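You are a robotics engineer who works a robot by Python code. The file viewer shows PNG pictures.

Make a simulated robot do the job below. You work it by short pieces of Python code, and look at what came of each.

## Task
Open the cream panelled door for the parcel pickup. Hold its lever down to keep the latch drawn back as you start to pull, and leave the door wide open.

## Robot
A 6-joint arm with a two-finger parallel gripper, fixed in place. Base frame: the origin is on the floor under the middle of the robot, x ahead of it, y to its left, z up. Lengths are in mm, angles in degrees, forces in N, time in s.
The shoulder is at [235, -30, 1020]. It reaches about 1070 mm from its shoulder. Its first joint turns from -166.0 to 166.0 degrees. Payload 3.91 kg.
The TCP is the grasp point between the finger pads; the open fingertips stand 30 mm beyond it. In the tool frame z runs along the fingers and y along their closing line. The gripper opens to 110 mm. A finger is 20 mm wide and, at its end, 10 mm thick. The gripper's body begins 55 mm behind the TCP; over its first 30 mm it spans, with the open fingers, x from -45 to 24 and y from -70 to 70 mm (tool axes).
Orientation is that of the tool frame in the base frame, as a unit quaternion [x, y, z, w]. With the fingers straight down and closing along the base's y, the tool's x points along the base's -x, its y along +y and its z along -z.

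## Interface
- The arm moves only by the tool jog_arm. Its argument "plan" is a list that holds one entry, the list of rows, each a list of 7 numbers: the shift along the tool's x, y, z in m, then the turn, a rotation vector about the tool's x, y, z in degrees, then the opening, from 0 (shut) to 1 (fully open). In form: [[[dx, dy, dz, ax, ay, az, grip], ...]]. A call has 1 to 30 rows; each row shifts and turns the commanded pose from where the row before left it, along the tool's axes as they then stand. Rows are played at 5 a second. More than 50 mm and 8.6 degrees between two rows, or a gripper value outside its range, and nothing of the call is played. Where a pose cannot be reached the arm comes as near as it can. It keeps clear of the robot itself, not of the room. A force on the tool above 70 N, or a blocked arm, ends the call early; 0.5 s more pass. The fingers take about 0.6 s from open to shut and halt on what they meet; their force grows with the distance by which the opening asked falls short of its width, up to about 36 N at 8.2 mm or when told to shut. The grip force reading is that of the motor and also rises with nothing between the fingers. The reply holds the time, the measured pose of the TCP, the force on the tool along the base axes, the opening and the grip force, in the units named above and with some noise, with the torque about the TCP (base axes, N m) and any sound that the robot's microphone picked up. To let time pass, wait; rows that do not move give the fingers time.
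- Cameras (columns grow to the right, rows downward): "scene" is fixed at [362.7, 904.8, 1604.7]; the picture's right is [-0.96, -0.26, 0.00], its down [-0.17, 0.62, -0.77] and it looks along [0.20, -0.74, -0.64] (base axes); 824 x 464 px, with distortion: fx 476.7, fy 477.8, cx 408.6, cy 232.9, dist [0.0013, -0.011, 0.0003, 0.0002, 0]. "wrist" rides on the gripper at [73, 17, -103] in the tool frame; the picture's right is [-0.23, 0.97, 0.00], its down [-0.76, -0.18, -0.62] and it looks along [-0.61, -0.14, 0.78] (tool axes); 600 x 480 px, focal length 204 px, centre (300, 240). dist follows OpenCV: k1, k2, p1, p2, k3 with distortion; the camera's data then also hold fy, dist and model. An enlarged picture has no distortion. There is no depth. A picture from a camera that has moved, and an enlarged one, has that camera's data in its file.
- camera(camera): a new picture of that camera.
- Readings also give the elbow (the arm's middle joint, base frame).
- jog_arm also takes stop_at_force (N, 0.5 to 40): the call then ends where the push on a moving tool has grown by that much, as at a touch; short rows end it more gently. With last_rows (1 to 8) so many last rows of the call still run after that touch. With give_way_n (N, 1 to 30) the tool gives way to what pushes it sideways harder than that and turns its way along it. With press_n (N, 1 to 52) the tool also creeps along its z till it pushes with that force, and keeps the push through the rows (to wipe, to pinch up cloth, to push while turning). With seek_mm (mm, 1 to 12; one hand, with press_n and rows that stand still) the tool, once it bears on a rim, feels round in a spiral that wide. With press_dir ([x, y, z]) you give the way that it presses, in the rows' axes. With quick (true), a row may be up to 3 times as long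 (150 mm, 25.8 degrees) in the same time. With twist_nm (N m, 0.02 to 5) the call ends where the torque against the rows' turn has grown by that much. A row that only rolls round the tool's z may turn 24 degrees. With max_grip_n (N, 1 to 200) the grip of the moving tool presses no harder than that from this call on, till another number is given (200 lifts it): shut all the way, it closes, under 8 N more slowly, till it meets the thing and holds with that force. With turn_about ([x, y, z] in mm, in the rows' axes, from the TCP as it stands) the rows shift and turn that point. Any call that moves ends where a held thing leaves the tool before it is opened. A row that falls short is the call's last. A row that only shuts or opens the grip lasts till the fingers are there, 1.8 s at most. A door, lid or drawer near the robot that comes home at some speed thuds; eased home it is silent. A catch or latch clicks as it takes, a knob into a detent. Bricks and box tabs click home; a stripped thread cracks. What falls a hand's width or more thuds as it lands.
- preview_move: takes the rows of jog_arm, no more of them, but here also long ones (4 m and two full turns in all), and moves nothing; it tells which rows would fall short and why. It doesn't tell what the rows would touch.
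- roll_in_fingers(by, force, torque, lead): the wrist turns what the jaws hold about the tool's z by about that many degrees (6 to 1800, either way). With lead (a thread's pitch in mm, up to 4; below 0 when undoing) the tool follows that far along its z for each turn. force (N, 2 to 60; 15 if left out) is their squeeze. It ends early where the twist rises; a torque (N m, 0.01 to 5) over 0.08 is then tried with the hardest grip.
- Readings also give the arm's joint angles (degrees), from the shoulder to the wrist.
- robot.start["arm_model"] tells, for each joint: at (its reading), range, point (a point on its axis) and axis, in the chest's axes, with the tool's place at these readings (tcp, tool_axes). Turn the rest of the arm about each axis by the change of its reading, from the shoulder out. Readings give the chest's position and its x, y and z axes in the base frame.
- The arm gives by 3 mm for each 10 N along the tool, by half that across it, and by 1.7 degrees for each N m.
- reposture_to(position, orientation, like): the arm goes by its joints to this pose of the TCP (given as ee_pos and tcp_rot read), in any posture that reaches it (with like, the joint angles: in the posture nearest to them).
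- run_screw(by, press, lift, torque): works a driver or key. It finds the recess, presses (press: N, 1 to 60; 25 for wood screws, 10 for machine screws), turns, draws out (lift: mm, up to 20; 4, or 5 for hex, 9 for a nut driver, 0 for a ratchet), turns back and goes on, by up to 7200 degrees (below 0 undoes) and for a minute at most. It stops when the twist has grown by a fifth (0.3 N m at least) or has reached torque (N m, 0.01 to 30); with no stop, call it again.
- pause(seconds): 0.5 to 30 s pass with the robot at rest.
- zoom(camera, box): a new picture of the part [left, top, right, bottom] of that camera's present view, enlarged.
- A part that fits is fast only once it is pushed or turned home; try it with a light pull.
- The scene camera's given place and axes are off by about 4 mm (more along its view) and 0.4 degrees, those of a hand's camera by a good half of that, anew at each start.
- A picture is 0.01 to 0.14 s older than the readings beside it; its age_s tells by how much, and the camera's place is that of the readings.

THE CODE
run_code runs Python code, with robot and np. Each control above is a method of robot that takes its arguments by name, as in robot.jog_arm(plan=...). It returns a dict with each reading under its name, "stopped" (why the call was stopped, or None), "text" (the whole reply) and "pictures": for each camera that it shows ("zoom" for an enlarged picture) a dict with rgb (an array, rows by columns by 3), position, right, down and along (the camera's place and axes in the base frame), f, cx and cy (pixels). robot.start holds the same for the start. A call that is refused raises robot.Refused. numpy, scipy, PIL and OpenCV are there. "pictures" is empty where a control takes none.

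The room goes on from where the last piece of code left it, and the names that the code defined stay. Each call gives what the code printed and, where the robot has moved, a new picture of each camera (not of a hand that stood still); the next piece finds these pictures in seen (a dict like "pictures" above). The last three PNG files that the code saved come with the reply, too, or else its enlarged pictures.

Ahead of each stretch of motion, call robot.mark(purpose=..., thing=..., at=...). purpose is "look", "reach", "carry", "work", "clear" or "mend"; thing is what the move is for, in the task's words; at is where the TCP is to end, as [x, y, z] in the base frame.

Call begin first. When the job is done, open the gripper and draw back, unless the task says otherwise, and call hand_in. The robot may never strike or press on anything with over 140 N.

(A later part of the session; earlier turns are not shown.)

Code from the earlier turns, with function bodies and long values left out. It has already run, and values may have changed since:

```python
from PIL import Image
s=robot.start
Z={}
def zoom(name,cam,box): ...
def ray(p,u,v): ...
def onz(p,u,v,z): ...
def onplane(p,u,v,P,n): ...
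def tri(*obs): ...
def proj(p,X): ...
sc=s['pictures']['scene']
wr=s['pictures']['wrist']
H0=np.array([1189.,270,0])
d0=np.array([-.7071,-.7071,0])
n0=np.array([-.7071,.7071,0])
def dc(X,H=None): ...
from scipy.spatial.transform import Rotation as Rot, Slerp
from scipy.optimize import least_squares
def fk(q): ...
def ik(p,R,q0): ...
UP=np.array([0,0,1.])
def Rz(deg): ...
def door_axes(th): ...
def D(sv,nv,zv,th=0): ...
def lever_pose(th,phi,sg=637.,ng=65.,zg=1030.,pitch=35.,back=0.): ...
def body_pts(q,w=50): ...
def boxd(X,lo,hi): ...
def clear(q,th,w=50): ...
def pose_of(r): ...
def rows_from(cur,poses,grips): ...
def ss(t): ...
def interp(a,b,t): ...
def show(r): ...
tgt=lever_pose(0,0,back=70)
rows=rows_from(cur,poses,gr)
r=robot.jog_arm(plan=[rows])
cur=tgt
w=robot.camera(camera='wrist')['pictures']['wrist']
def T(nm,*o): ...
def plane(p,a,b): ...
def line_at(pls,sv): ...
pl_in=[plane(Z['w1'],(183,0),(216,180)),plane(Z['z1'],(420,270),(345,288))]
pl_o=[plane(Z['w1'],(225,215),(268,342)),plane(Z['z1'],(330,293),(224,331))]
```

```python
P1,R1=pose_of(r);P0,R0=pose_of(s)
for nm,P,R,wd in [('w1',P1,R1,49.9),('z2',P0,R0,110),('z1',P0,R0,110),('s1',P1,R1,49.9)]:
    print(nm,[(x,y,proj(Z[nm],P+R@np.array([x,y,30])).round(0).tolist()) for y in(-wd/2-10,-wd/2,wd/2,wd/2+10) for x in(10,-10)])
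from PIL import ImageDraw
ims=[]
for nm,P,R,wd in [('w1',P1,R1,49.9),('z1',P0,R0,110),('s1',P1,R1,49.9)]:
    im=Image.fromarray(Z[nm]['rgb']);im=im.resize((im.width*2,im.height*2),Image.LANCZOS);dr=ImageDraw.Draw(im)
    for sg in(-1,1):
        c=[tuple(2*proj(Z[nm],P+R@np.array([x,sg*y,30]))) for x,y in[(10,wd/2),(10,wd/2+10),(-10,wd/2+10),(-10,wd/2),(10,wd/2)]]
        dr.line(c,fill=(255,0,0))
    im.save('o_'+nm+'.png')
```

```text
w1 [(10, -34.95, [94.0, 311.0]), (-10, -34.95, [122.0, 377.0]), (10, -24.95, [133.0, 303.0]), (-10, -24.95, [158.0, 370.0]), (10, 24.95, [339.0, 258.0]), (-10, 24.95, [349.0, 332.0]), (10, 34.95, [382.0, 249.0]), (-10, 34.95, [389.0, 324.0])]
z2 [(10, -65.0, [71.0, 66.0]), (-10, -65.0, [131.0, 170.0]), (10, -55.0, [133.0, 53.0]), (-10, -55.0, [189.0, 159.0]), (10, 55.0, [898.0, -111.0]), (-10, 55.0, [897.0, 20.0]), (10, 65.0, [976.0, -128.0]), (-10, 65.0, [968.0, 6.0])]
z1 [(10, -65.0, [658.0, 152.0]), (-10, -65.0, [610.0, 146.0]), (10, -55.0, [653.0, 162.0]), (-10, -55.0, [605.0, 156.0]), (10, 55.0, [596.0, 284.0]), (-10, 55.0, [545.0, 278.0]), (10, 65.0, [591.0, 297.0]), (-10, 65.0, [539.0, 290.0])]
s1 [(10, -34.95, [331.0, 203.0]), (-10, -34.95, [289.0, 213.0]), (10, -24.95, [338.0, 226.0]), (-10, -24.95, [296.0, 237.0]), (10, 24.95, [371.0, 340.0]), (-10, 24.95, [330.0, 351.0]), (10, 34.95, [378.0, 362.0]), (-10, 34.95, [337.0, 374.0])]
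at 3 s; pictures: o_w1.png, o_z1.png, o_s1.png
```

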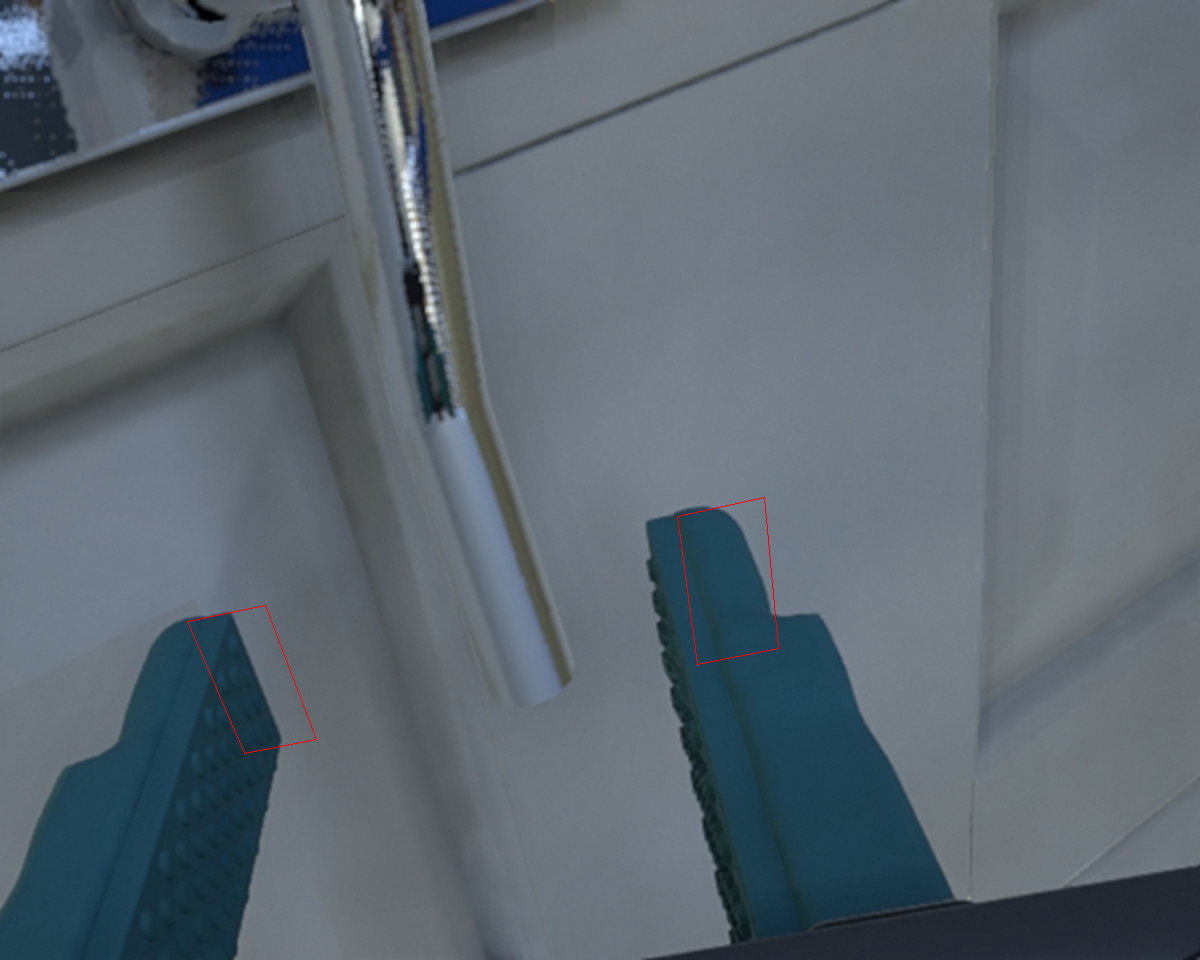

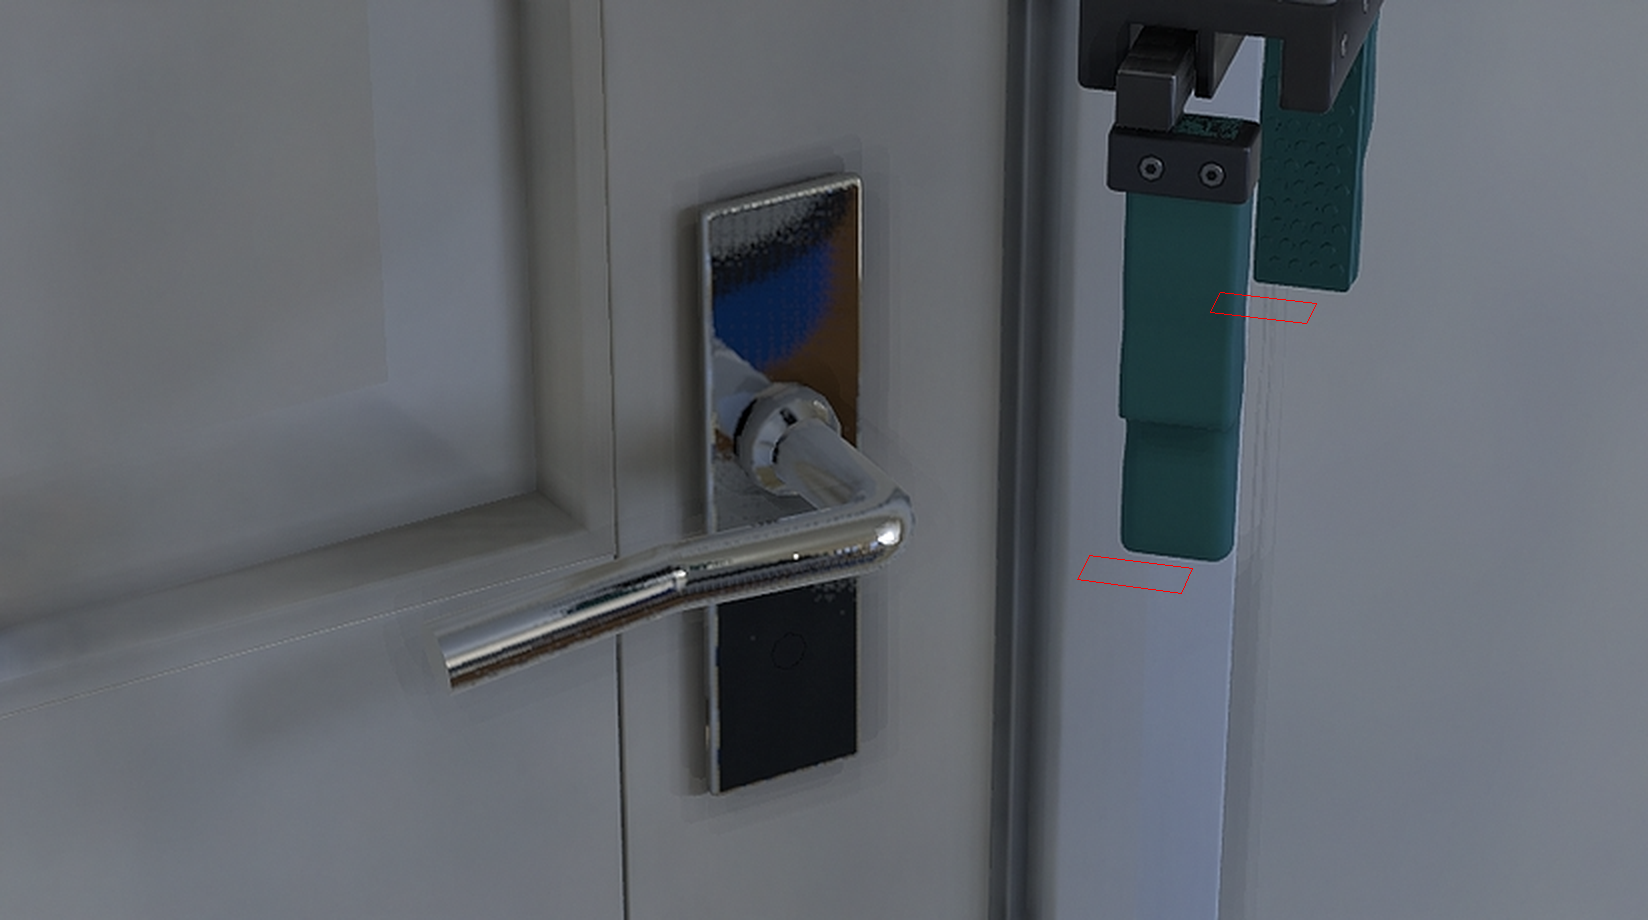

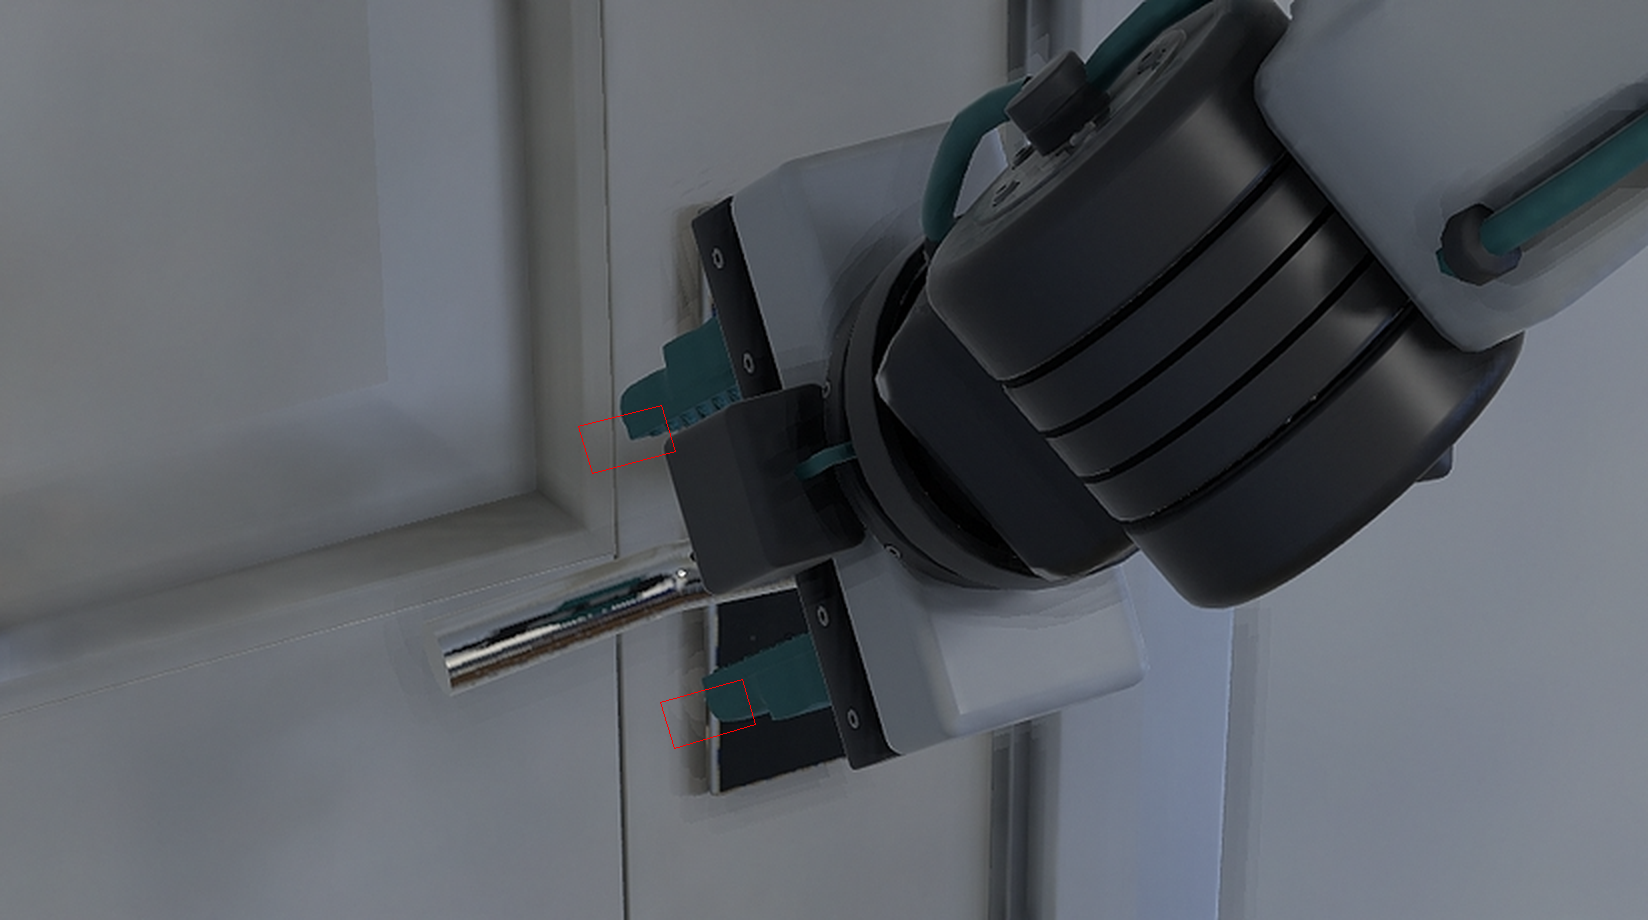

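```python
Z['sc']=sc;Z['wr']=wr;Z['ww']=w
toolR={'z2':R0,'wr':R0,'st':R0,'sw':R0,'w1':R1,'w2':R1,'w3':R1,'ww':R1}
def corr(p,x,Rt=None):
    c=dict(p)
    if Rt is None: dp=x[0:3];Q=Rot.from_rotvec(np.radians(x[3:6])).as_matrix()
    else: dp=Rt@x[6:9];Q=Rot.from_rotvec(Rt@np.radians(x[9:12])).as_matrix()
    c['position']=p['position']+dp
    for k in('right','down','along'): c[k]=Q@p[k]
    return c
known=[('w1',P1+R1@[10,-24.95,30],(115,306)),('w1',P1+R1@[-10,-24.95,30],(140,370)),('w1',P1+R1@[10,24.95,30],(323,260)),
('z2',P0+R0@[10,-55,30],(106,51)),('z2',P0+R0@[-10,-55,30],(160,154)),
('z1',P0+R0@[10,-55,30],(675,146)),('z1',P0+R0@[-10,-55,30],(627,141)),('z1',P0+R0@[0,65,30],(586,279)),
('s1',P1+R1@[-10,-24.95,30],(315,220)),('s1',P1+R1@[-10,24.95,30],(351,337))]
feat={'ptl':[('w2',45,176),('z1',430,88)],'pth':[('w2',135,357),('z1',354,106)],'pbl':[('w2',533,60),('z1',429,377)],
'pbh':[('w2',550,213),('z1',359,396),('z2',236,197)],'key':[('w2',460,165),('z1',394,325)],
'tip':[('w1',268,338),('z1',224,331)],'kink':[('w1',223,208),('z1',340,290),('z2',375,318)],
'rose':[('w3',155,225),('z1',393,219),('z2',127,338)],'seam':[('w1',497,-2),('z2',321,87)],
'dbl':[('b2',358,243),('st',292,257)],'sk':[('b2',448,230),('st',274,237)]}
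names=list(feat);X0=np.array([tri(*[(Z[a],b,c) for a,b,c in feat[k]])[0] for k in names])
def res(v):
    x=v[:12];X=v[12:].reshape(-1,3);C={k:corr(Z[k],x,toolR.get(k)) for k in Z};e=[]
    for nm,Xk,uv in known: e+=list((proj(C[nm],Xk)-uv)/2.)
    for k,Xk in zip(names,X):
        for a,b,c in feat[k]: e+=list((proj(C[a],Xk)-(b,c))/(5. if k in('rose','tip','kink','seam') else 2.))
    e+=[(X[names.index('sk')][2])/2,(X[names.index('dbl')][2]-8)/4]
    e+=list(x[0:3]/4)+list(x[3:6]/.35)+list(x[6:9]/2.5)+list(x[9:12]/.25)
    return np.array(e)
o=least_squares(res,np.r_[np.zeros(12),X0.ravel()],loss='soft_l1');cx=o.x[:12];print(cx,o.cost);print(res(o.x).round(1))
for k,X in zip(names,o.x[12:].reshape(-1,3)): print(k,X,dc(X))
C={k:corr(Z[k],cx,toolR.get(k)) for k in Z}
A=onz(C['h1'],404,299,8);B=onz(C['b2'],358,243,8);print(A,B,dc(A),dc(B),np.linalg.norm(A-B))
u=(B-A)/np.linalg.norm(B-A); n=np.array([u[1],-u[0],0]);print(np.degrees(np.arctan2(u[1],u[0])))
for nm,uu,vv in [('h1',288,72),('h1',326,155),('h2',331,147),('h2',430,355)]:
    X=onplane(C[nm],uu,vv,A+n*7,n);print(nm,X,dc(X))
```

```text
[ 0.6  -2.27 -3.95  0.2  -0.04  0.43  0.04  4.67 -2.33 -0.1   0.01 -0.11] 13.40513311868186
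[-0.2 -1.8  0.5 -0.8 -3.5 -0.5  0.1  0.3  1.4  1.1  0.3  0.2  0.1 -0.2
  0.  -0.6  0.7  0.4 -0.4 -0.3 -0.3 -0.  -0.3  0.6 -0.5 -0.  -0.3  1.1
  0.2 -0.1 -0.2 -0.4  1.   0.2  0.2 -0.2 -0.5  0.6  0.1 -0.  -0.  -0.1
  0.  -0.  -0.  -0.1  0.   0.6 -0.3 -0.1 -0.7 -0.5  0.   0.2  0.3  0.3
 -0.5  0.  -0.  -1.1  1.2  0.6  0.  -0.1  0.5 -0.1 -0.1 -0.1  0.1 -0.7
 -0.1 -0.2  0.2 -0.6 -1.   0.6 -0.1  1.2  0.   1.9 -0.9 -0.4  0.  -0.4]
ptl [ 672.77 -244.29 1077.65] [ 728.68    1.37 1077.65]
pth [ 700.51 -216.36 1077.31] [ 689.32    1.51 1077.31]
pbl [ 672.33 -243.6   930.8 ] [728.5    2.17 930.8 ]
pbh [ 699.32 -215.69  931.42] [689.69   2.82 931.42]
key [ 685.82 -229.64  964.14] [709.09   2.5  964.14]
tip [ 730.26 -113.73 1015.27] [ 595.72   53.04 1015.27]
kink [ 687.02 -145.14 1025.43] [ 648.5    61.41 1025.43]
rose [ 685.4  -229.82 1018.22] [ 709.51    2.68 1018.22]
seam [ 721.5  -199.53  822.72] [662.57  -1.43 822.72]
dbl [ 645.14 -279.14    7.19] [772.86  -3.73   7.19]
sk [ 587.31 -312.87   -0.14] [837.6   13.31  -0.14]
[1193.04  273.65    8.  ] [ 645.03 -278.33    8.  ] [-5.44 -0.27  8.  ] [772.37  -3.09   8.  ] 777.8181234326252
-134.79269302400695
h1 [1189.23  279.76  295.6 ] [ -7.06   6.73 295.6 ]
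h1 [1190.18  280.71  203.5 ] [ -8.41   6.74 203.5 ]
h2 [1190.71  281.24 1093.52] [  -9.16    6.74 1093.52]
h2 [1191.41  281.95 1003.99] [ -10.15    6.75 1003.99]
at 3 s; pictures: none, as the robot has not moved
```

```python
F=dict(zip(names,o.x[12:].reshape(-1,3)))
for k in('kink','tip','rose'): print(k,R1.T@(F[k]-P1))
G=F['kink']+(F['tip']-F['kink'])*0.42
p,R=lever_pose(0,0)
v=R.T@(F['kink']-F['tip']);roll=np.degrees(np.arctan2(v[1],v[0]));print('roll',roll,dc(G))
Rg=R@Rot.from_euler('z',roll,degrees=True).as_matrix()
tgt=(G-2*Rg[:,2],Rg)
N=8;poses=[interp(cur,tgt,ss((i+1)/N)) for i in range(N)]
rows=rows_from(cur,poses,0.45)
robot.mark(purpose='reach',thing='door lever',at=[float(x) for x in tgt[0]])
r=robot.jog_arm(plan=[rows]);show(r);cur=tgt
print(pose_of(r)[0]-cur[0],np.degrees(Rot.from_matrix(cur[1].T@pose_of(r)[1]).as_rotvec()))
P2,R2=pose_of(r)
zoom('g1','wrist',[220,150,420,310]);zoom('g2','wrist',[110,0,360,200]);zoom('g3','scene',[350,90,450,170]);
```

```text
kink [10.84  1.76 73.81]
tip [-41.98   5.17  86.38]
rose [ 71.86 -25.57 126.29]
roll -3.8225543967589153 [ 626.33   57.89 1021.16]
rows 8 max step 14.626570772514906 0.7017970962799599
{'stopped': None, 'clock': 5.1, 'ee_pos': [704.8, -132.0, 1023.3], 'tcp_rot': [-0.364, 0.809, -0.433, 0.161], 'contact_force': [0.6, 0.8, -0.2], 'moment': [0.02, -0.02, 0.01], 'gripper_width': 49.9, 'gripper_force': 0.1, 'joint angles': [-2.8, 1.0, 0.0, 140.0, -96.0, 37.8, 36.4]}
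[ 0.78 -1.21  0.99] [-0.    0.31  0.21]
g1 (480, 600, 3) 611.4 240.0 270.0
g2 (480, 600, 3) 489.1 456.0 576.0
g3 (460, 824, 3) 2745.3 461.5 821.0
at 5 s; pictures: scene, wrist, g1.png, g2.png, g3.png
```

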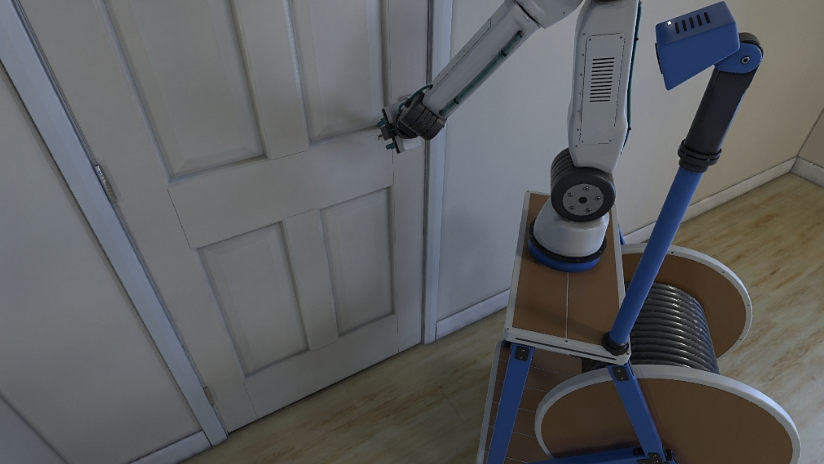

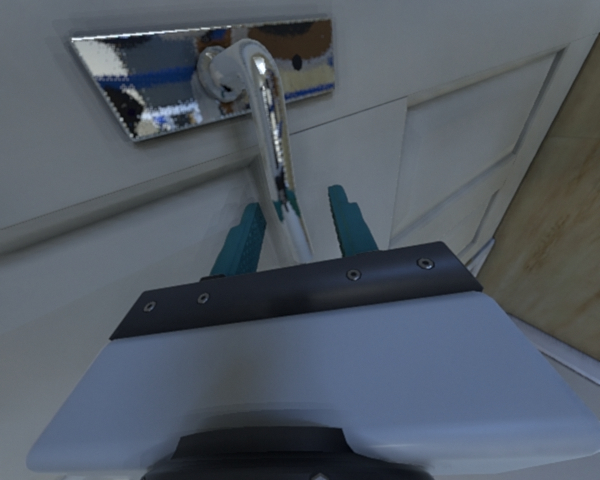

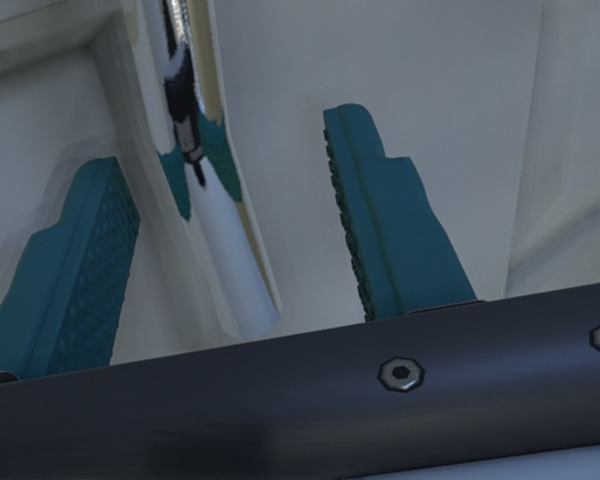

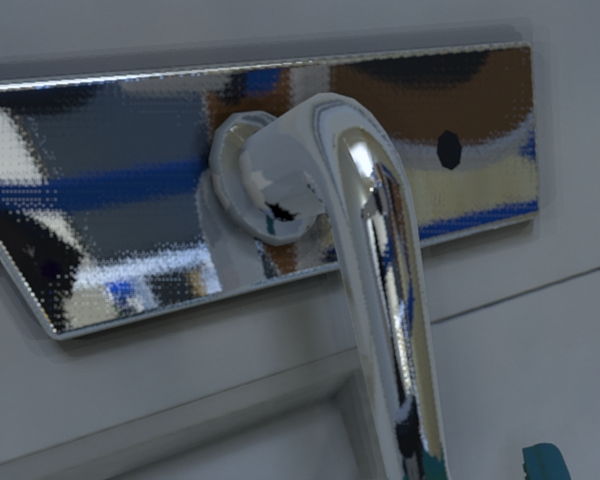

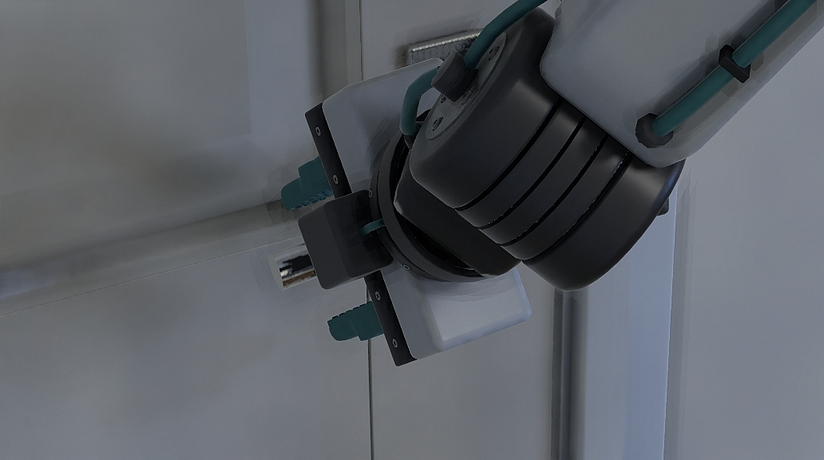

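```python
Z['gw']=seen['wrist']
for k in('g1','g2','gw'): toolR[k]=R2
feat['pth'].append(('g2',60,336));feat['pbl'].append(('g2',530,44));feat['pbh'].append(('g2',537,212));feat['key'].append(('g2',449,150))
feat['ptl'].append(('gw',71,39));feat['rose'].append(('g2',262,178));feat['tip'].append(('g1',252,322));feat['kink'].append(('g1',197,160))
feat['seam']=[('gw',407,97),('ww',385,95),('z2',321,87)]
o=least_squares(res,o.x,loss='soft_l1');cx=o.x[:12];print(cx,o.cost);print(res(o.x).round(1))
F=dict(zip(names,o.x[12:].reshape(-1,3)))
for k,X in F.items(): print(k,X,dc(X),R2.T@(X-P2))
C={k:corr(Z[k],cx,toolR.get(k)) for k in Z}
A=onz(C['h1'],404,299,8);B=onz(C['b2'],358,243,8);print(A,B,dc(A),dc(B),np.linalg.norm(A-B))
u=(B-A)/np.linalg.norm(B-A); n=np.array([u[1],-u[0],0]);print(np.degrees(np.arctan2(u[1],u[0])))
for nm,uu,vv in [('h1',288,72),('h1',326,155),('h2',331,147),('h2',430,355)]:
    X=onplane(C[nm],uu,vv,A+n*7,n);print(nm,X,dc(X))
```

```text
[ 4.27 -0.75 -2.64  0.18  0.26  0.34 -1.33  4.45 -2.72 -0.21  0.45  0.04] 30.345524212290524
[-0.2 -2.1  0.6 -0.8 -3.3 -1.2 -0.   0.1  1.4  1.4  0.1  0.6 -0.1  0.1
  0.1 -0.4  0.4  0.  -0.9 -0.7 -0.1 -0.6 -0.2  0.5 -0.3  2.8  0.3 -2.4
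 -1.3  0.8 -0.7  0.8  0.6 -2.3  0.4 -0.4 -0.4  2.6  1.5 -0.7  0.4 -0.4
 -1.   1.8  0.3  2.4  0.6 -2.   0.2  0.  -0.7  2.   0.1 -0.2 -0.1 -0.3
  0.1  0.1  0.5 -0.  -0.3  0.1 -0.8 -0.3 -0.2  0.4 -0.2 -0.3  1.1  0.1
 -0.4  0.2  0.5  1.4  0.3  0.1  0.  -0.2 -0.   0.2  0.2 -0.   0.5  0.5
 -0.  -0.  -0.  -0.1 -0.  -0.1  1.1 -0.2 -0.7  0.5  0.7  1.  -0.5  1.8
 -1.1 -0.8  1.8  0.2]
ptl [ 672.36 -244.79 1077.43] [ 729.32    1.31 1077.43] [107.25 -70.31  16.07]
pth [ 701.98 -219.34 1075.79] [ 690.38   -1.64 1075.79] [ 68.39 -73.11  19.22]
pbl [ 670.7  -244.32  930.32] [730.17   2.82 930.32] [100.    50.87  99.19]
pbh [ 698.03 -216.09  931.06] [690.87   3.45 931.06] [60.8  48.15 98.03]
key [ 684.82 -230.77  963.13] [710.6    2.41 963.13] [82.27 22.59 80.6 ]
tip [ 730.12 -114.33 1015.01] [ 596.23   52.71 1015.01] [-30.62   1.76   9.02]
kink [ 686.68 -145.73 1024.32] [ 649.15   61.23 1024.32] [22.43  2.37 -3.01]
rose [ 682.27 -227.88 1019.67] [ 710.36    6.26 1019.67] [ 85.   -21.45  45.03]
seam [ 705.01 -194.68  843.11] [670.8   13.66 843.11] [ 35.63 124.63 139.98]
dbl [ 638.67 -278.56    7.6 ] [777.03   1.26   7.6 ] [ 96.33 807.24 629.75]
sk [ 580.84 -312.61   -0.  ] [841.99  18.06  -0.  ] [160.22 827.16 620.7 ]
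[1186.23  274.34    8.  ] [ 638.86 -278.2     8.  ] [-1.11  5.03  8.  ] [776.63   1.37   8.  ] 777.757796175567
-134.7306855705567
h1 [1183.13  281.16  296.39] [ -3.74  12.04 296.39]
h1 [1183.85  281.89  204.11] [ -4.76  12.05 204.11]
h2 [1186.54  284.61 1093.53] [  -8.59   12.06 1093.53]
h2 [1187.02  285.09 1004.29] [  -9.27   12.07 1004.29]
at 5 s; pictures: none, as the robot has not moved
```

```python
HH=np.array([1187.5,281.0,0]);PV=D(710.3,0,1019.)
g0=(cur[0]+cur[1]@np.array([0,1.0,0]),cur[1])
def held(th,phi,base=None):
    p,R=g0 if base is None else base
    Q=Rot.from_rotvec(n0*np.radians(phi)).as_matrix();p=PV+Q@(p-PV);R=Q@R
    W=Rz(-th);return HH+W@(p-HH),W@R
def state(r):
    P,R=pose_of(r);f=np.array(r['contact_force']);m=np.array(r['moment'])
    # fit door angle and lever angle to the measured position
    o=least_squares(lambda v:held(*v)[0]-P,[0,10.]);th,phi=o.x
    d,n=door_axes(th);W=Rz(-th);pv=HH+W@(PV-HH)
    print('door',round(th,2),'lever',round(phi,1),'resid',o.fun,'F(d,n,z)',np.array([f@d,f@n,f[2]]),'Ftool',R.T@f,'lever torque',round(float((np.cross((P-pv)/1000,f)+m)@n),2))
    return th,phi
robot.mark(purpose='reach',thing='door lever',at=[float(x) for x in g0[0]])
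rows=rows_from(cur,[g0],0.0)+[[0,0,0,0,0,0,0.0]]*4
r=robot.jog_arm(plan=[rows]);show(r);cur=g0;state(r)
if 6<r['gripper_width']<22:
    N=10;poses=[held(0,28*ss((i+1)/N)) for i in range(N)]
    robot.mark(purpose='work',thing='door lever',at=[float(x) for x in held(0,40)[0]])
    r=robot.jog_arm(plan=[rows_from(cur,poses,0.0)],stop_at_force=35);show(r);cur=poses[-1];state(r);print(r['text'])
```

```text
rows 1 max step 0.9999680074728388 7.810595259440367e-14
{'stopped': None, 'clock': 6.2, 'ee_pos': [704.8, -131.7, 1022.9], 'tcp_rot': [-0.366, 0.809, -0.431, 0.161], 'contact_force': [0.5, 1.1, 2.8], 'moment': [-0.07, -0.13, -0.03], 'gripper_width': 15.7, 'gripper_force': 36.3, 'joint angles': [-2.8, 1.0, 0.0, 140.0, -96.1, 37.7, 36.4]}
door -0.16 lever -1.0 resid [-0.13 -0.11 -0.01] F(d,n,z) [-1.13  0.42  2.8 ] Ftool [-0.99 -2.11 -1.96] lever torque -0.27
rows 10 max step 6.06887857181796 4.143960258785199
{'stopped': None, 'clock': 8.6, 'ee_pos': [697.8, -137.7, 982.7], 'tcp_rot': [-0.458, 0.737, -0.496, -0.042], 'contact_force': [0.9, 2.0, 4.0], 'moment': [0.1, 0.21, 0.03], 'gripper_width': 15.7, 'gripper_force': 35.6, 'joint angles': [-7.4, 11.6, 0.0, 137.0, -88.9, 54.4, 16.2]}
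door -0.1 lever 27.6 resid [ 0.56  0.48 -0.36] F(d,n,z) [-2.05  0.77  4.  ] Ftool [ 0.28 -3.23 -3.2 ] lever torque -0.3
clock: 8.6
ee_pos: [697.8, -137.7, 982.7]
tcp_rot: [-0.458, 0.737, -0.496, -0.042]
contact_force: [0.9, 2.0, 4.0]
moment: [0.1, 0.21, 0.03]
gripper_width: 15.7
gripper_force: 35.6
joint angles: [-7.4, 11.6, 0.0, 137.0, -88.9, 54.4, 16.2]
elbow: [361.6, -13.0, 1433.7]
joints allow a turn about the tool's z of: [150.0, -180.0]
chest position: [234.4, -0.8, 1019.4]
chest axes: [[1.0, -0.0001, -0.0001], [0.0001, 1.0, -0.0001], [0.0001, 0.0001, 1.0]]
at 9 s; pictures: scene, wrist
```

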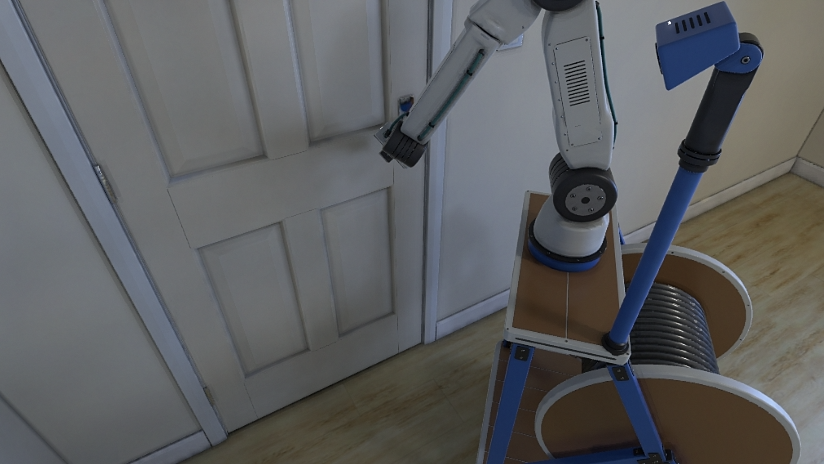

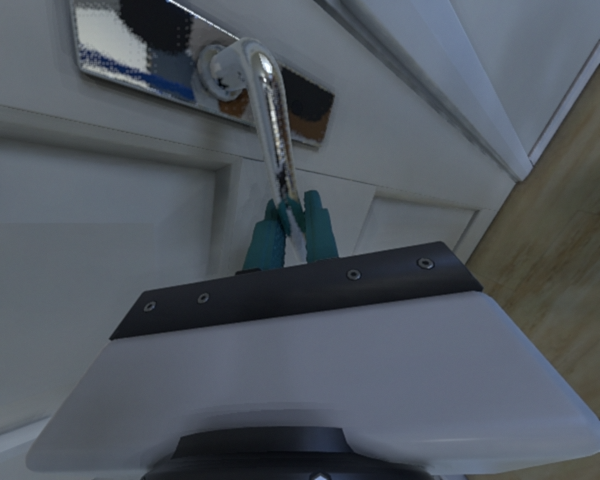

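```python
poses=[held(0,ph) for ph in np.arange(30,57,2.0)]
r=robot.jog_arm(plan=[rows_from(cur,poses,0.0)],stop_at_force=5);show(r);th,phi=state(r);print(r['text'])
```

```text
rows 14 max step 2.9294852177407478 1.9999808198769995
{'stopped': "stopped in row 3: the force on the tool changed by as much as was asked; the commanded pose now lies on the row's line, as far along as the tool got", 'clock': 9.7, 'ee_pos': [697.6, -138.2, 981.1], 'tcp_rot': [-0.462, 0.731, -0.499, -0.055], 'contact_force': [-0.8, 0.2, 2.4], 'moment': [0.14, 0.14, -0.01], 'gripper_width': 15.7, 'gripper_force': 35.6, 'joint angles': [-7.6, 12.3, 0.0, 136.9, -88.7, 55.5, 15.3]}
door -0.12 lever 28.7 resid [ 0.36  0.31 -0.24] F(d,n,z) [0.42 0.71 2.4 ] Ftool [ 1.63 -1.03 -1.65] lever torque -0.16
clock: 9.7
ee_pos: [697.6, -138.2, 981.1]
tcp_rot: [-0.462, 0.731, -0.499, -0.055]
contact_force: [-0.8, 0.2, 2.4]
moment: [0.14, 0.14, -0.01]
gripper_width: 15.7
gripper_force: 35.6
joint angles: [-7.6, 12.3, 0.0, 136.9, -88.7, 55.5, 15.3]
elbow: [367.9, -10.1, 1428.9]
joints allow a turn about the tool's z of: [150.0, -180.0]
chest position: [234.4, -0.9, 1019.4]
chest axes: [[1.0, -0.0001, 0.0], [0.0001, 1.0, 0.0], [0.0, 0.0, 1.0]]
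stopped in row 3: the force on the tool changed by as much as was asked; the commanded pose now lies on the row's line, as far along as the tool got
at 10 s; pictures: scene, wrist
```

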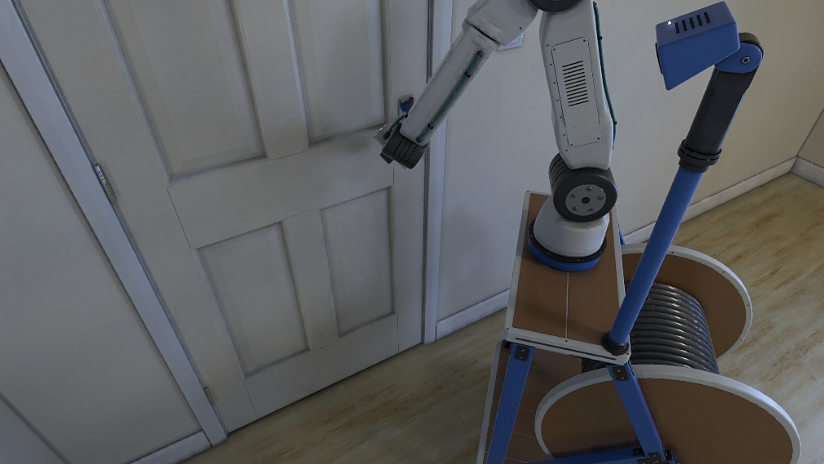

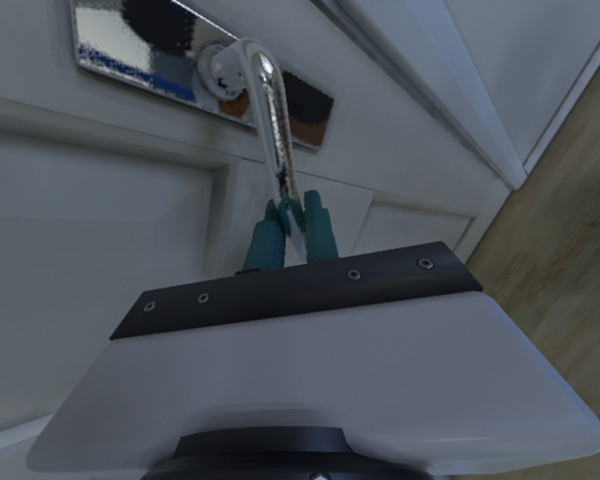

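```python
def phi_rot(r,th=0):
    P,R=pose_of(r);return np.degrees(Rot.from_matrix(Rz(th)@R@g0[1].T).as_rotvec())@np.c_[d0,n0,UP]
print(phi_rot(r))
cur=held(0,29.0)
poses=[held(0,ph) for ph in np.arange(30.5,56,1.5)]
r=robot.jog_arm(plan=[rows_from(cur,poses,0.0)],stop_at_force=14);show(r);th,phi=state(r);print(phi_rot(r));print(r['text'])
```

```text
[ 0.19 29.68  0.05]
rows 17 max step 2.197162716200192 1.499985614907755
{'stopped': "stopped in row 10: the force on the tool changed by as much as was asked; the commanded pose now lies on the row's line, as far along as the tool got", 'clock': 12.2, 'ee_pos': [692.8, -143.4, 969.6], 'tcp_rot': [-0.486, 0.688, -0.522, -0.135], 'contact_force': [2.5, 1.5, 1.1], 'moment': [0.01, -0.18, -0.11], 'gripper_width': 15.8, 'gripper_force': 36.2, 'joint angles': [-8.7, 16.7, 0.0, 136.2, -88.7, 62.6, 10.3]}
door -0.14 lever 38.0 resid [ 0.31  0.26 -0.3 ] F(d,n,z) [-2.83 -0.71  1.1 ] Ftool [-1.26 -2.69 -0.93] lever torque -0.35
[ 1.09 40.72 -0.33]
clock: 12.2
ee_pos: [692.8, -143.4, 969.6]
tcp_rot: [-0.486, 0.688, -0.522, -0.135]
contact_force: [2.5, 1.5, 1.1]
moment: [0.01, -0.18, -0.11]
gripper_width: 15.8
gripper_force: 36.2
joint angles: [-8.7, 16.7, 0.0, 136.2, -88.7, 62.6, 10.3]
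elbow: [397.1, -3.1, 1422.5]
joints allow a turn about the tool's z of: [160.0, -180.0]
chest position: [234.5, -0.9, 1019.4]
chest axes: [[1.0, -0.0002, -0.0001], [0.0002, 1.0, -0.0001], [0.0001, 0.0001, 1.0]]
stopped in row 10: the force on the tool changed by as much as was asked; the commanded pose now lies on the row's line, as far along as the tool got
at 12 s; pictures: scene, wrist
```

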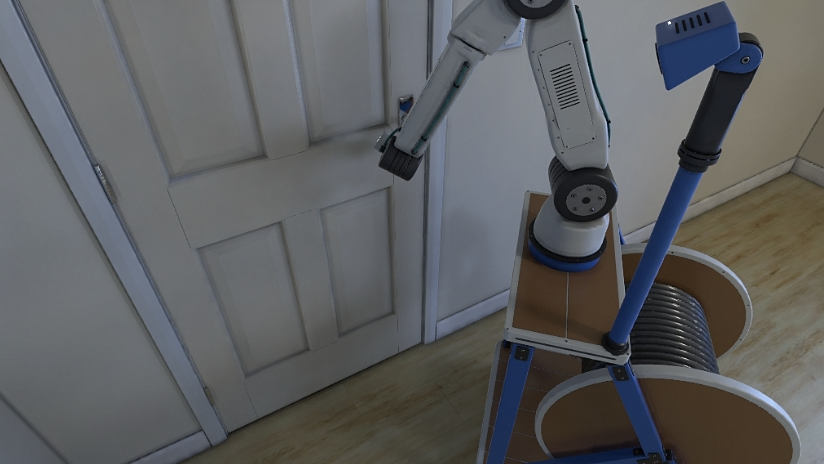

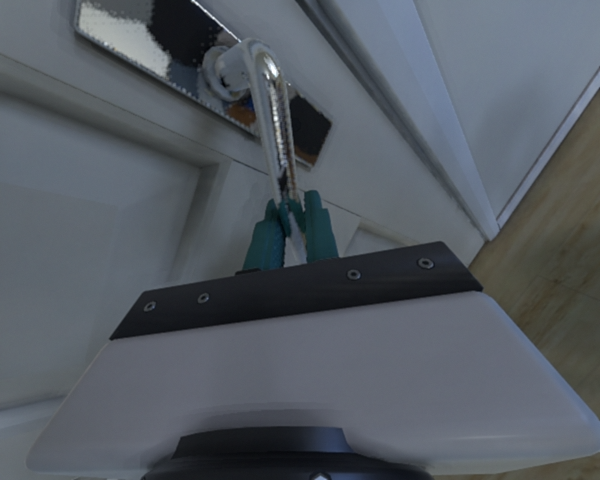

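```python
cur=pose_of(r);b=cur
def swing(b,th,dphi=0):
    Q=Rot.from_rotvec(n0*np.radians(dphi)).as_matrix();p=PV+Q@(b[0]-PV);R=Q@b[1]
    W=Rz(-th);return HH+W@(p-HH),W@R
ths=[0.12,0.4,0.8,1.25,1.7,2.15,2.6,3.05,3.5,3.85,4.0]
poses=[swing(b,t,0.6) for t in ths]
robot.mark(purpose='work',thing='cream panelled door',at=[float(x) for x in held(30,0)[0]])
r=robot.jog_arm(plan=[rows_from(cur,poses,0.0)],stop_at_force=28);show(r);th,phi=state(r);print(phi_rot(r,th));print(r['text'])
if r['stopped'] is None: cur=poses[-1]
```

```text
rows 11 max step 5.123293191854189 0.6118765918120616
{'stopped': None, 'clock': 14.8, 'ee_pos': [664.1, -108.1, 968.7], 'tcp_rot': [-0.462, 0.704, -0.518, -0.152], 'contact_force': [3.5, 2.2, 0.0], 'moment': [0.13, -0.26, -0.19], 'gripper_width': 15.7, 'gripper_force': 35.9, 'joint angles': [-14.9, 16.2, 0.0, 137.3, -79.9, 67.3, 11.4]}
door 3.86 lever 38.7 resid [ 0.18  0.13 -0.16] F(d,n,z) [-4.08 -0.65  0.  ] Ftool [-2.93 -2.75 -0.99] lever torque -0.49
[ 1.2  40.67 -0.37]
clock: 14.8
ee_pos: [664.1, -108.1, 968.7]
tcp_rot: [-0.462, 0.704, -0.518, -0.152]
contact_force: [3.5, 2.2, 0.0]
moment: [0.13, -0.26, -0.19]
gripper_width: 15.7
gripper_force: 35.9
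joint angles: [-14.9, 16.2, 0.0, 137.3, -79.9, 67.3, 11.4]
elbow: [390.9, 9.5, 1420.3]
joints allow a turn about the tool's z of: [160.0, -180.0]
chest position: [234.6, -0.8, 1019.4]
chest axes: [[1.0, 0.0, -0.0002], [0.0, 1.0, -0.0001], [0.0002, 0.0001, 1.0]]
at 15 s; pictures: scene, wrist
```

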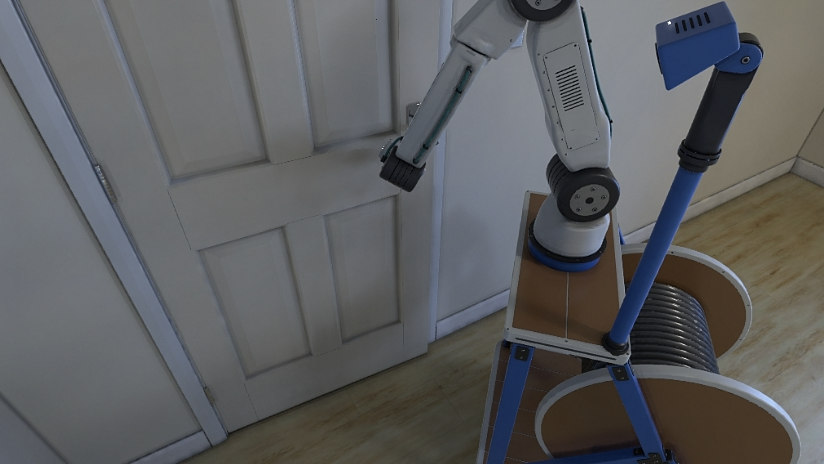

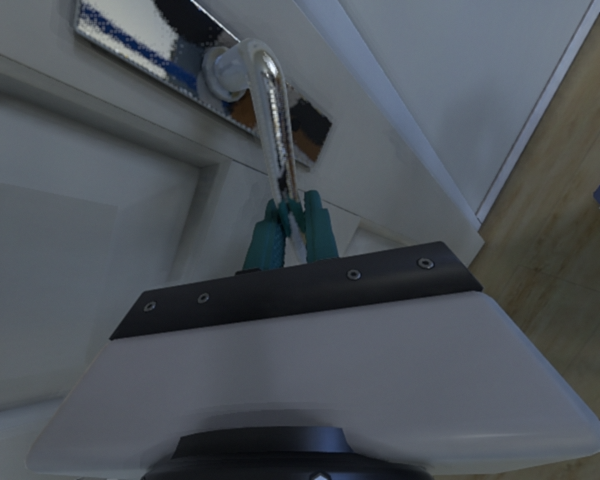

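```python
print([onplane(C['sc'],a,b_,np.array([0,yy,0]),np.array([0,1.,0])) for yy in (245,) for a,b_ in [(616,343),(700,155),(745,58),(657,25),(668,90),(738,45),(722,3)]])
FACE=-10.;THK=42.;WID=785.
def dco(X,th):
    d,n=door_axes(th);X=np.atleast_2d(X);return np.c_[(X-HH)@d,(X-HH)@n,X[:,2]]
def DD(sv,nv,zv,th):
    d,n=door_axes(th);return HH+sv*d+nv*n+UP*zv
print(dco(np.array([F[k] for k in F]),0))
def clear(q,th,w=50,lever=True):
    out={}
    for k,(X,rr) in body_pts(q,w).items():
        Y=dco(X,th)
        e=boxd(Y,np.array([0,FACE-THK,0]),np.array([WID,FACE,2000])).min()
        e=min(e,boxd(Y,np.array([WID,FACE-32,1000]),np.array([WID+13,FACE-10,1040])).min())
        if lever: e=min(e,boxd(Y,np.array([600,FACE-THK-72,1005]),np.array([730,FACE+72,1035])).min())
        e=min(e,(dco(X,0)[:,1]-10).min())
        out[k]=round(float(e-rr))
    return out
def push_pose(th,yaw,pitch,roll,gap=0,sv=728,zv=1190):
    d,n=door_axes(th)
    h=Rz(-yaw)@n; z=h*np.cos(np.radians(pitch))-UP*np.sin(np.radians(pitch))
    x=np.cross(UP,h);y=np.cross(z,x);R=np.c_[x,y,z]@Rot.from_euler('z',roll,degrees=True).as_matrix()
    ext=30*(R[:,2]@n)+9*abs(R[:,0]@n)+8*abs(R[:,1]@n)
    tip=DD(sv,FACE-THK,zv,th);p=tip-30*R[:,2];p=p-n*(gap+ext-30*(R[:,2]@n))
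    return p,R
for yaw,pitch,roll in [(0,40,0),(0,40,90),(0,40,-90),(20,30,0),(20,30,45),(20,30,-45),(30,15,0)]:
    q=np.array([25,-30,0,135,50,90,0.]);print('---',yaw,pitch,roll)
    for th in (30,45,60,75,90):
        p,R=push_pose(th,yaw,pitch,roll);q,e=ik(p,R,q);print(th,p,q,round(e,1),clear(q,th,0))
```

```text
[array([130.94, 245.  , 849.07]), array([ 132.69,  245.  , 1264.98]), array([ 131.52,  245.  , 1398.02]), array([ 239.12,  245.  , 1426.86]), array([ 201.55,  245.  , 1349.89]), array([ 144.78,  245.  , 1412.02]), array([ 178.96,  245.  , 1455.7 ])]
[[ 736.04   -7.53 1077.43]
 [ 697.1   -10.48 1075.79]
 [ 736.89   -6.02  930.32]
 [ 697.59   -5.39  931.06]
 [ 717.31   -6.43  963.13]
 [ 602.95   43.87 1015.01]
 [ 655.87   52.39 1024.32]
 [ 717.08   -2.58 1019.67]
 [ 677.52    4.82  843.11]
 [ 783.74   -7.58    7.6 ]
 [ 848.71    9.22   -0.  ]]
--- 0 40 0
30 [ 505.05   15.19 1209.28] [ 18.74 -17.7    0.   126.69  40.49 101.14 -36.73] 0.0 {'upper': 144, 'fore': 71, 'wrist': 57, 'body': 25, 'cam': 69, 'fing': -1}
45 [ 459.51  200.88 1209.28] [-18.35 -31.53   0.   135.91  52.26  66.85   0.36] 0.0 {'upper': 232, 'fore': 133, 'wrist': 57, 'body': 25, 'cam': 69, 'fing': -1}
60 [ 463.58  392.03 1209.28] [-55.18 -17.48   0.   126.51  34.88  27.03  45.11] 0.0 {'upper': 368, 'fore': 133, 'wrist': 57, 'body': 25, 'cam': 69, 'fing': -1}
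75 [ 516.98  575.61 1209.28] [-66.55   6.89   0.   102.04 -13.57  21.81 106.85] 0.0 {'upper': 383, 'fore': 133, 'wrist': 57, 'body': 25, 'cam': 69, 'fing': -1}
90 [ 616.08  739.11 1209.28] [-67.67  34.98   0.    61.45 -27.8   39.25 127.24] 0.0 {'upper': 383, 'fore': 133, 'wrist': 57, 'body': 25, 'cam': 69, 'fing': -1}
--- 0 40 90
30 [ 505.22   14.57 1209.28] [ 18.84 -17.66   0.   126.65  40.44 101.2   53.19] 0.0 {'upper': 144, 'fore': 71, 'wrist': 57, 'body': 55, 'cam': 33, 'fing': -1}
45 [ 459.51  200.23 1209.28] [-18.2  -31.57   0.   135.93  52.26  66.97  90.28] 0.0 {'upper': 232, 'fore': 134, 'wrist': 57, 'body': 55, 'cam': 33, 'fing': -1}
60 [ 463.41  391.4  1209.28] [-55.15 -17.57   0.   126.58  34.9   27.06 135.09] 0.0 {'upper': 368, 'fore': 134, 'wrist': 57, 'body': 55, 'cam': 33, 'fing': -1}
75 [ 516.66  575.05 1209.28] [-66.56   6.8    0.   102.15 -13.62  21.79 196.9 ] 0.0 {'upper': 383, 'fore': 134, 'wrist': 57, 'body': 55, 'cam': 33, 'fing': -1}
90 [ 615.62  738.66 1209.28] [-67.7   34.88   0.    61.62 -27.87  39.2  217.33] 0.0 {'upper': 383, 'fore': 134, 'wrist': 57, 'body': 55, 'cam': 33, 'fing': -1}
--- 0 40 -90
30 [ 505.22   14.57 1209.28] [  18.83  -17.66    0.    126.65   40.44  101.2  -126.8 ] 0.0 {'upper': 144, 'fore': 71, 'wrist': 57, 'body': 42, 'cam': 127, 'fing': -1}
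45 [ 459.51  200.23 1209.28] [-18.21 -31.57   0.   135.92  52.25  66.97 -89.71] 0.0 {'upper': 232, 'fore': 134, 'wrist': 57, 'body': 42, 'cam': 127, 'fing': -1}
60 [ 463.41  391.4  1209.28] [-55.14 -17.57   0.   126.57  34.89  27.07 -44.91] 0.0 {'upper': 368, 'fore': 134, 'wrist': 57, 'body': 42, 'cam': 127, 'fing': -1}
75 [ 516.66  575.05 1209.28] [-66.56   6.81   0.   102.13 -13.6   21.8   16.88] 0.0 {'upper': 383, 'fore': 134, 'wrist': 57, 'body': 42, 'cam': 127, 'fing': -1}
90 [ 615.62  738.66 1209.28] [-67.69  34.88   0.    61.6  -27.85  39.21  37.31] 0.0 {'upper': 383, 'fore': 134, 'wrist': 57, 'body': 42, 'cam': 127, 'fing': -1}
--- 20 30 0
30 [ 497.28    9.87 1205.  ] [ 28.81 -23.23   0.   135.35  53.1   97.8  -31.19] 0.0 {'upper': 144, 'fore': 100, 'wrist': 65, 'body': 35, 'cam': 67, 'fing': -1}
45 [ 450.62  197.75 1205.  ] [-21.65 -42.66   0.   145.65  61.06  47.69  10.05] 0.0 {'upper': 232, 'fore': 147, 'wrist': 65, 'body': 35, 'cam': 67, 'fing': -1}
60 [ 454.18  391.31 1205.  ] [-66.91 -20.44   0.   133.38 126.09 -12.77 -30.76] 0.0 {'upper': 342, 'fore': 147, 'wrist': 65, 'body': 35, 'cam': 67, 'fing': -1}
75 [ 507.72  577.34 1205.  ] [-74.47   8.08   0.   105.22 109.86 -31.4   -3.99] 0.0 {'upper': 383, 'fore': 147, 'wrist': 65, 'body': 35, 'cam': 67, 'fing': -1}
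90 [ 607.58  743.19 1205.  ] [-73.11  38.33   0.    60.33 122.29 -49.69 -15.19] 0.0 {'upper': 383, 'fore': 147, 'wrist': 65, 'body': 35, 'cam': 67, 'fing': -1}
--- 20 30 45
30 [ 497.03   10.78 1205.  ] [ 28.68 -23.33   0.   135.42  53.16  97.72  13.91] 0.0 {'upper': 144, 'fore': 99, 'wrist': 64, 'body': 55, 'cam': 43, 'fing': -1}
45 [ 450.62  198.7  1205.  ] [-21.95 -42.6    0.   145.63  61.03  47.41  55.2 ] 0.0 {'upper': 232, 'fore': 146, 'wrist': 64, 'body': 55, 'cam': 43, 'fing': -1}
60 [ 454.43  392.22 1205.  ] [-66.94 -20.3    0.   133.28 125.89 -12.77  14.46] 0.0 {'upper': 342, 'fore': 146, 'wrist': 64, 'body': 55, 'cam': 43, 'fing': -1}
75 [ 508.19  578.16 1205.  ] [-74.44   8.19   0.   105.07 109.9  -31.39  40.94] 0.0 {'upper': 383, 'fore': 146, 'wrist': 64, 'body': 55, 'cam': 43, 'fing': -1}
90 [ 608.25  743.86 1205.  ] [-73.08  38.48   0.    60.08 122.37 -49.72  29.67] 0.0 {'upper': 383, 'fore': 146, 'wrist': 64, 'body': 55, 'cam': 43, 'fing': -1}
--- 20 30 -45
30 [ 496.91   11.25 1205.  ] [ 28.6  -23.38   0.   135.45  53.2   97.68 -76.02] 0.0 {'upper': 144, 'fore': 99, 'wrist': 63, 'body': 30, 'cam': 93, 'fing': -1}
45 [ 450.62  199.18 1205.  ] [-22.11 -42.56   0.   145.61  61.01  47.27 -34.72] 0.0 {'upper': 232, 'fore': 145, 'wrist': 63, 'body': 30, 'cam': 93, 'fing': -1}
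60 [ 454.55  392.69 1205.  ] [-66.95 -20.23   0.   133.22 125.83 -12.77 -75.47] 0.0 {'upper': 342, 'fore': 145, 'wrist': 63, 'body': 30, 'cam': 93, 'fing': -1}
75 [ 508.43  578.58 1205.  ] [-74.42   8.25   0.   104.99 109.94 -31.38 -49.1 ] 0.0 {'upper': 383, 'fore': 145, 'wrist': 63, 'body': 30, 'cam': 93, 'fing': -1}
90 [ 608.59  744.2  1205.  ] [-73.06  38.55   0.    59.95 122.42 -49.73 -60.41] 0.0 {'upper': 383, 'fore': 145, 'wrist': 63, 'body': 30, 'cam': 93, 'fing': -1}
--- 30 15 0
30 [ 491.9     8.29 1197.76] [ 36.4  -24.01   0.   143.9   66.02 100.17 -34.9 ] 0.0 {'upper': 144, 'fore': 119, 'wrist': 67, 'body': 50, 'cam': 75, 'fing': -1}
45 [ 445.02  197.61 1197.76] [-27.02 -49.32   0.   155.55  87.6   31.75  -6.71] 0.0 {'upper': 232, 'fore': 159, 'wrist': 67, 'body': 50, 'cam': 75, 'fing': -1}
60 [ 448.74  392.62 1197.76] [-75.29 -18.19   0.   139.81  66.01 -32.22  36.34] 0.0 {'upper': 336, 'fore': 159, 'wrist': 67, 'body': 50, 'cam': 75, 'fing': -1}
75 [ 502.8   580.02 1197.76] [-79.27  11.83   0.   108.45  82.66 -47.56  27.54] 0.0 {'upper': 383, 'fore': 159, 'wrist': 67, 'body': 50, 'cam': 75, 'fing': -1}
90 [ 603.52  747.05 1197.76] [-76.25  42.31   0.    61.02  99.7  -59.21   6.79] 0.0 {'upper': 383, 'fore': 159, 'wrist': 67, 'body': 50, 'cam': 75, 'fing': -1}
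at 15 s; pictures: none, as the robot has not moved
```

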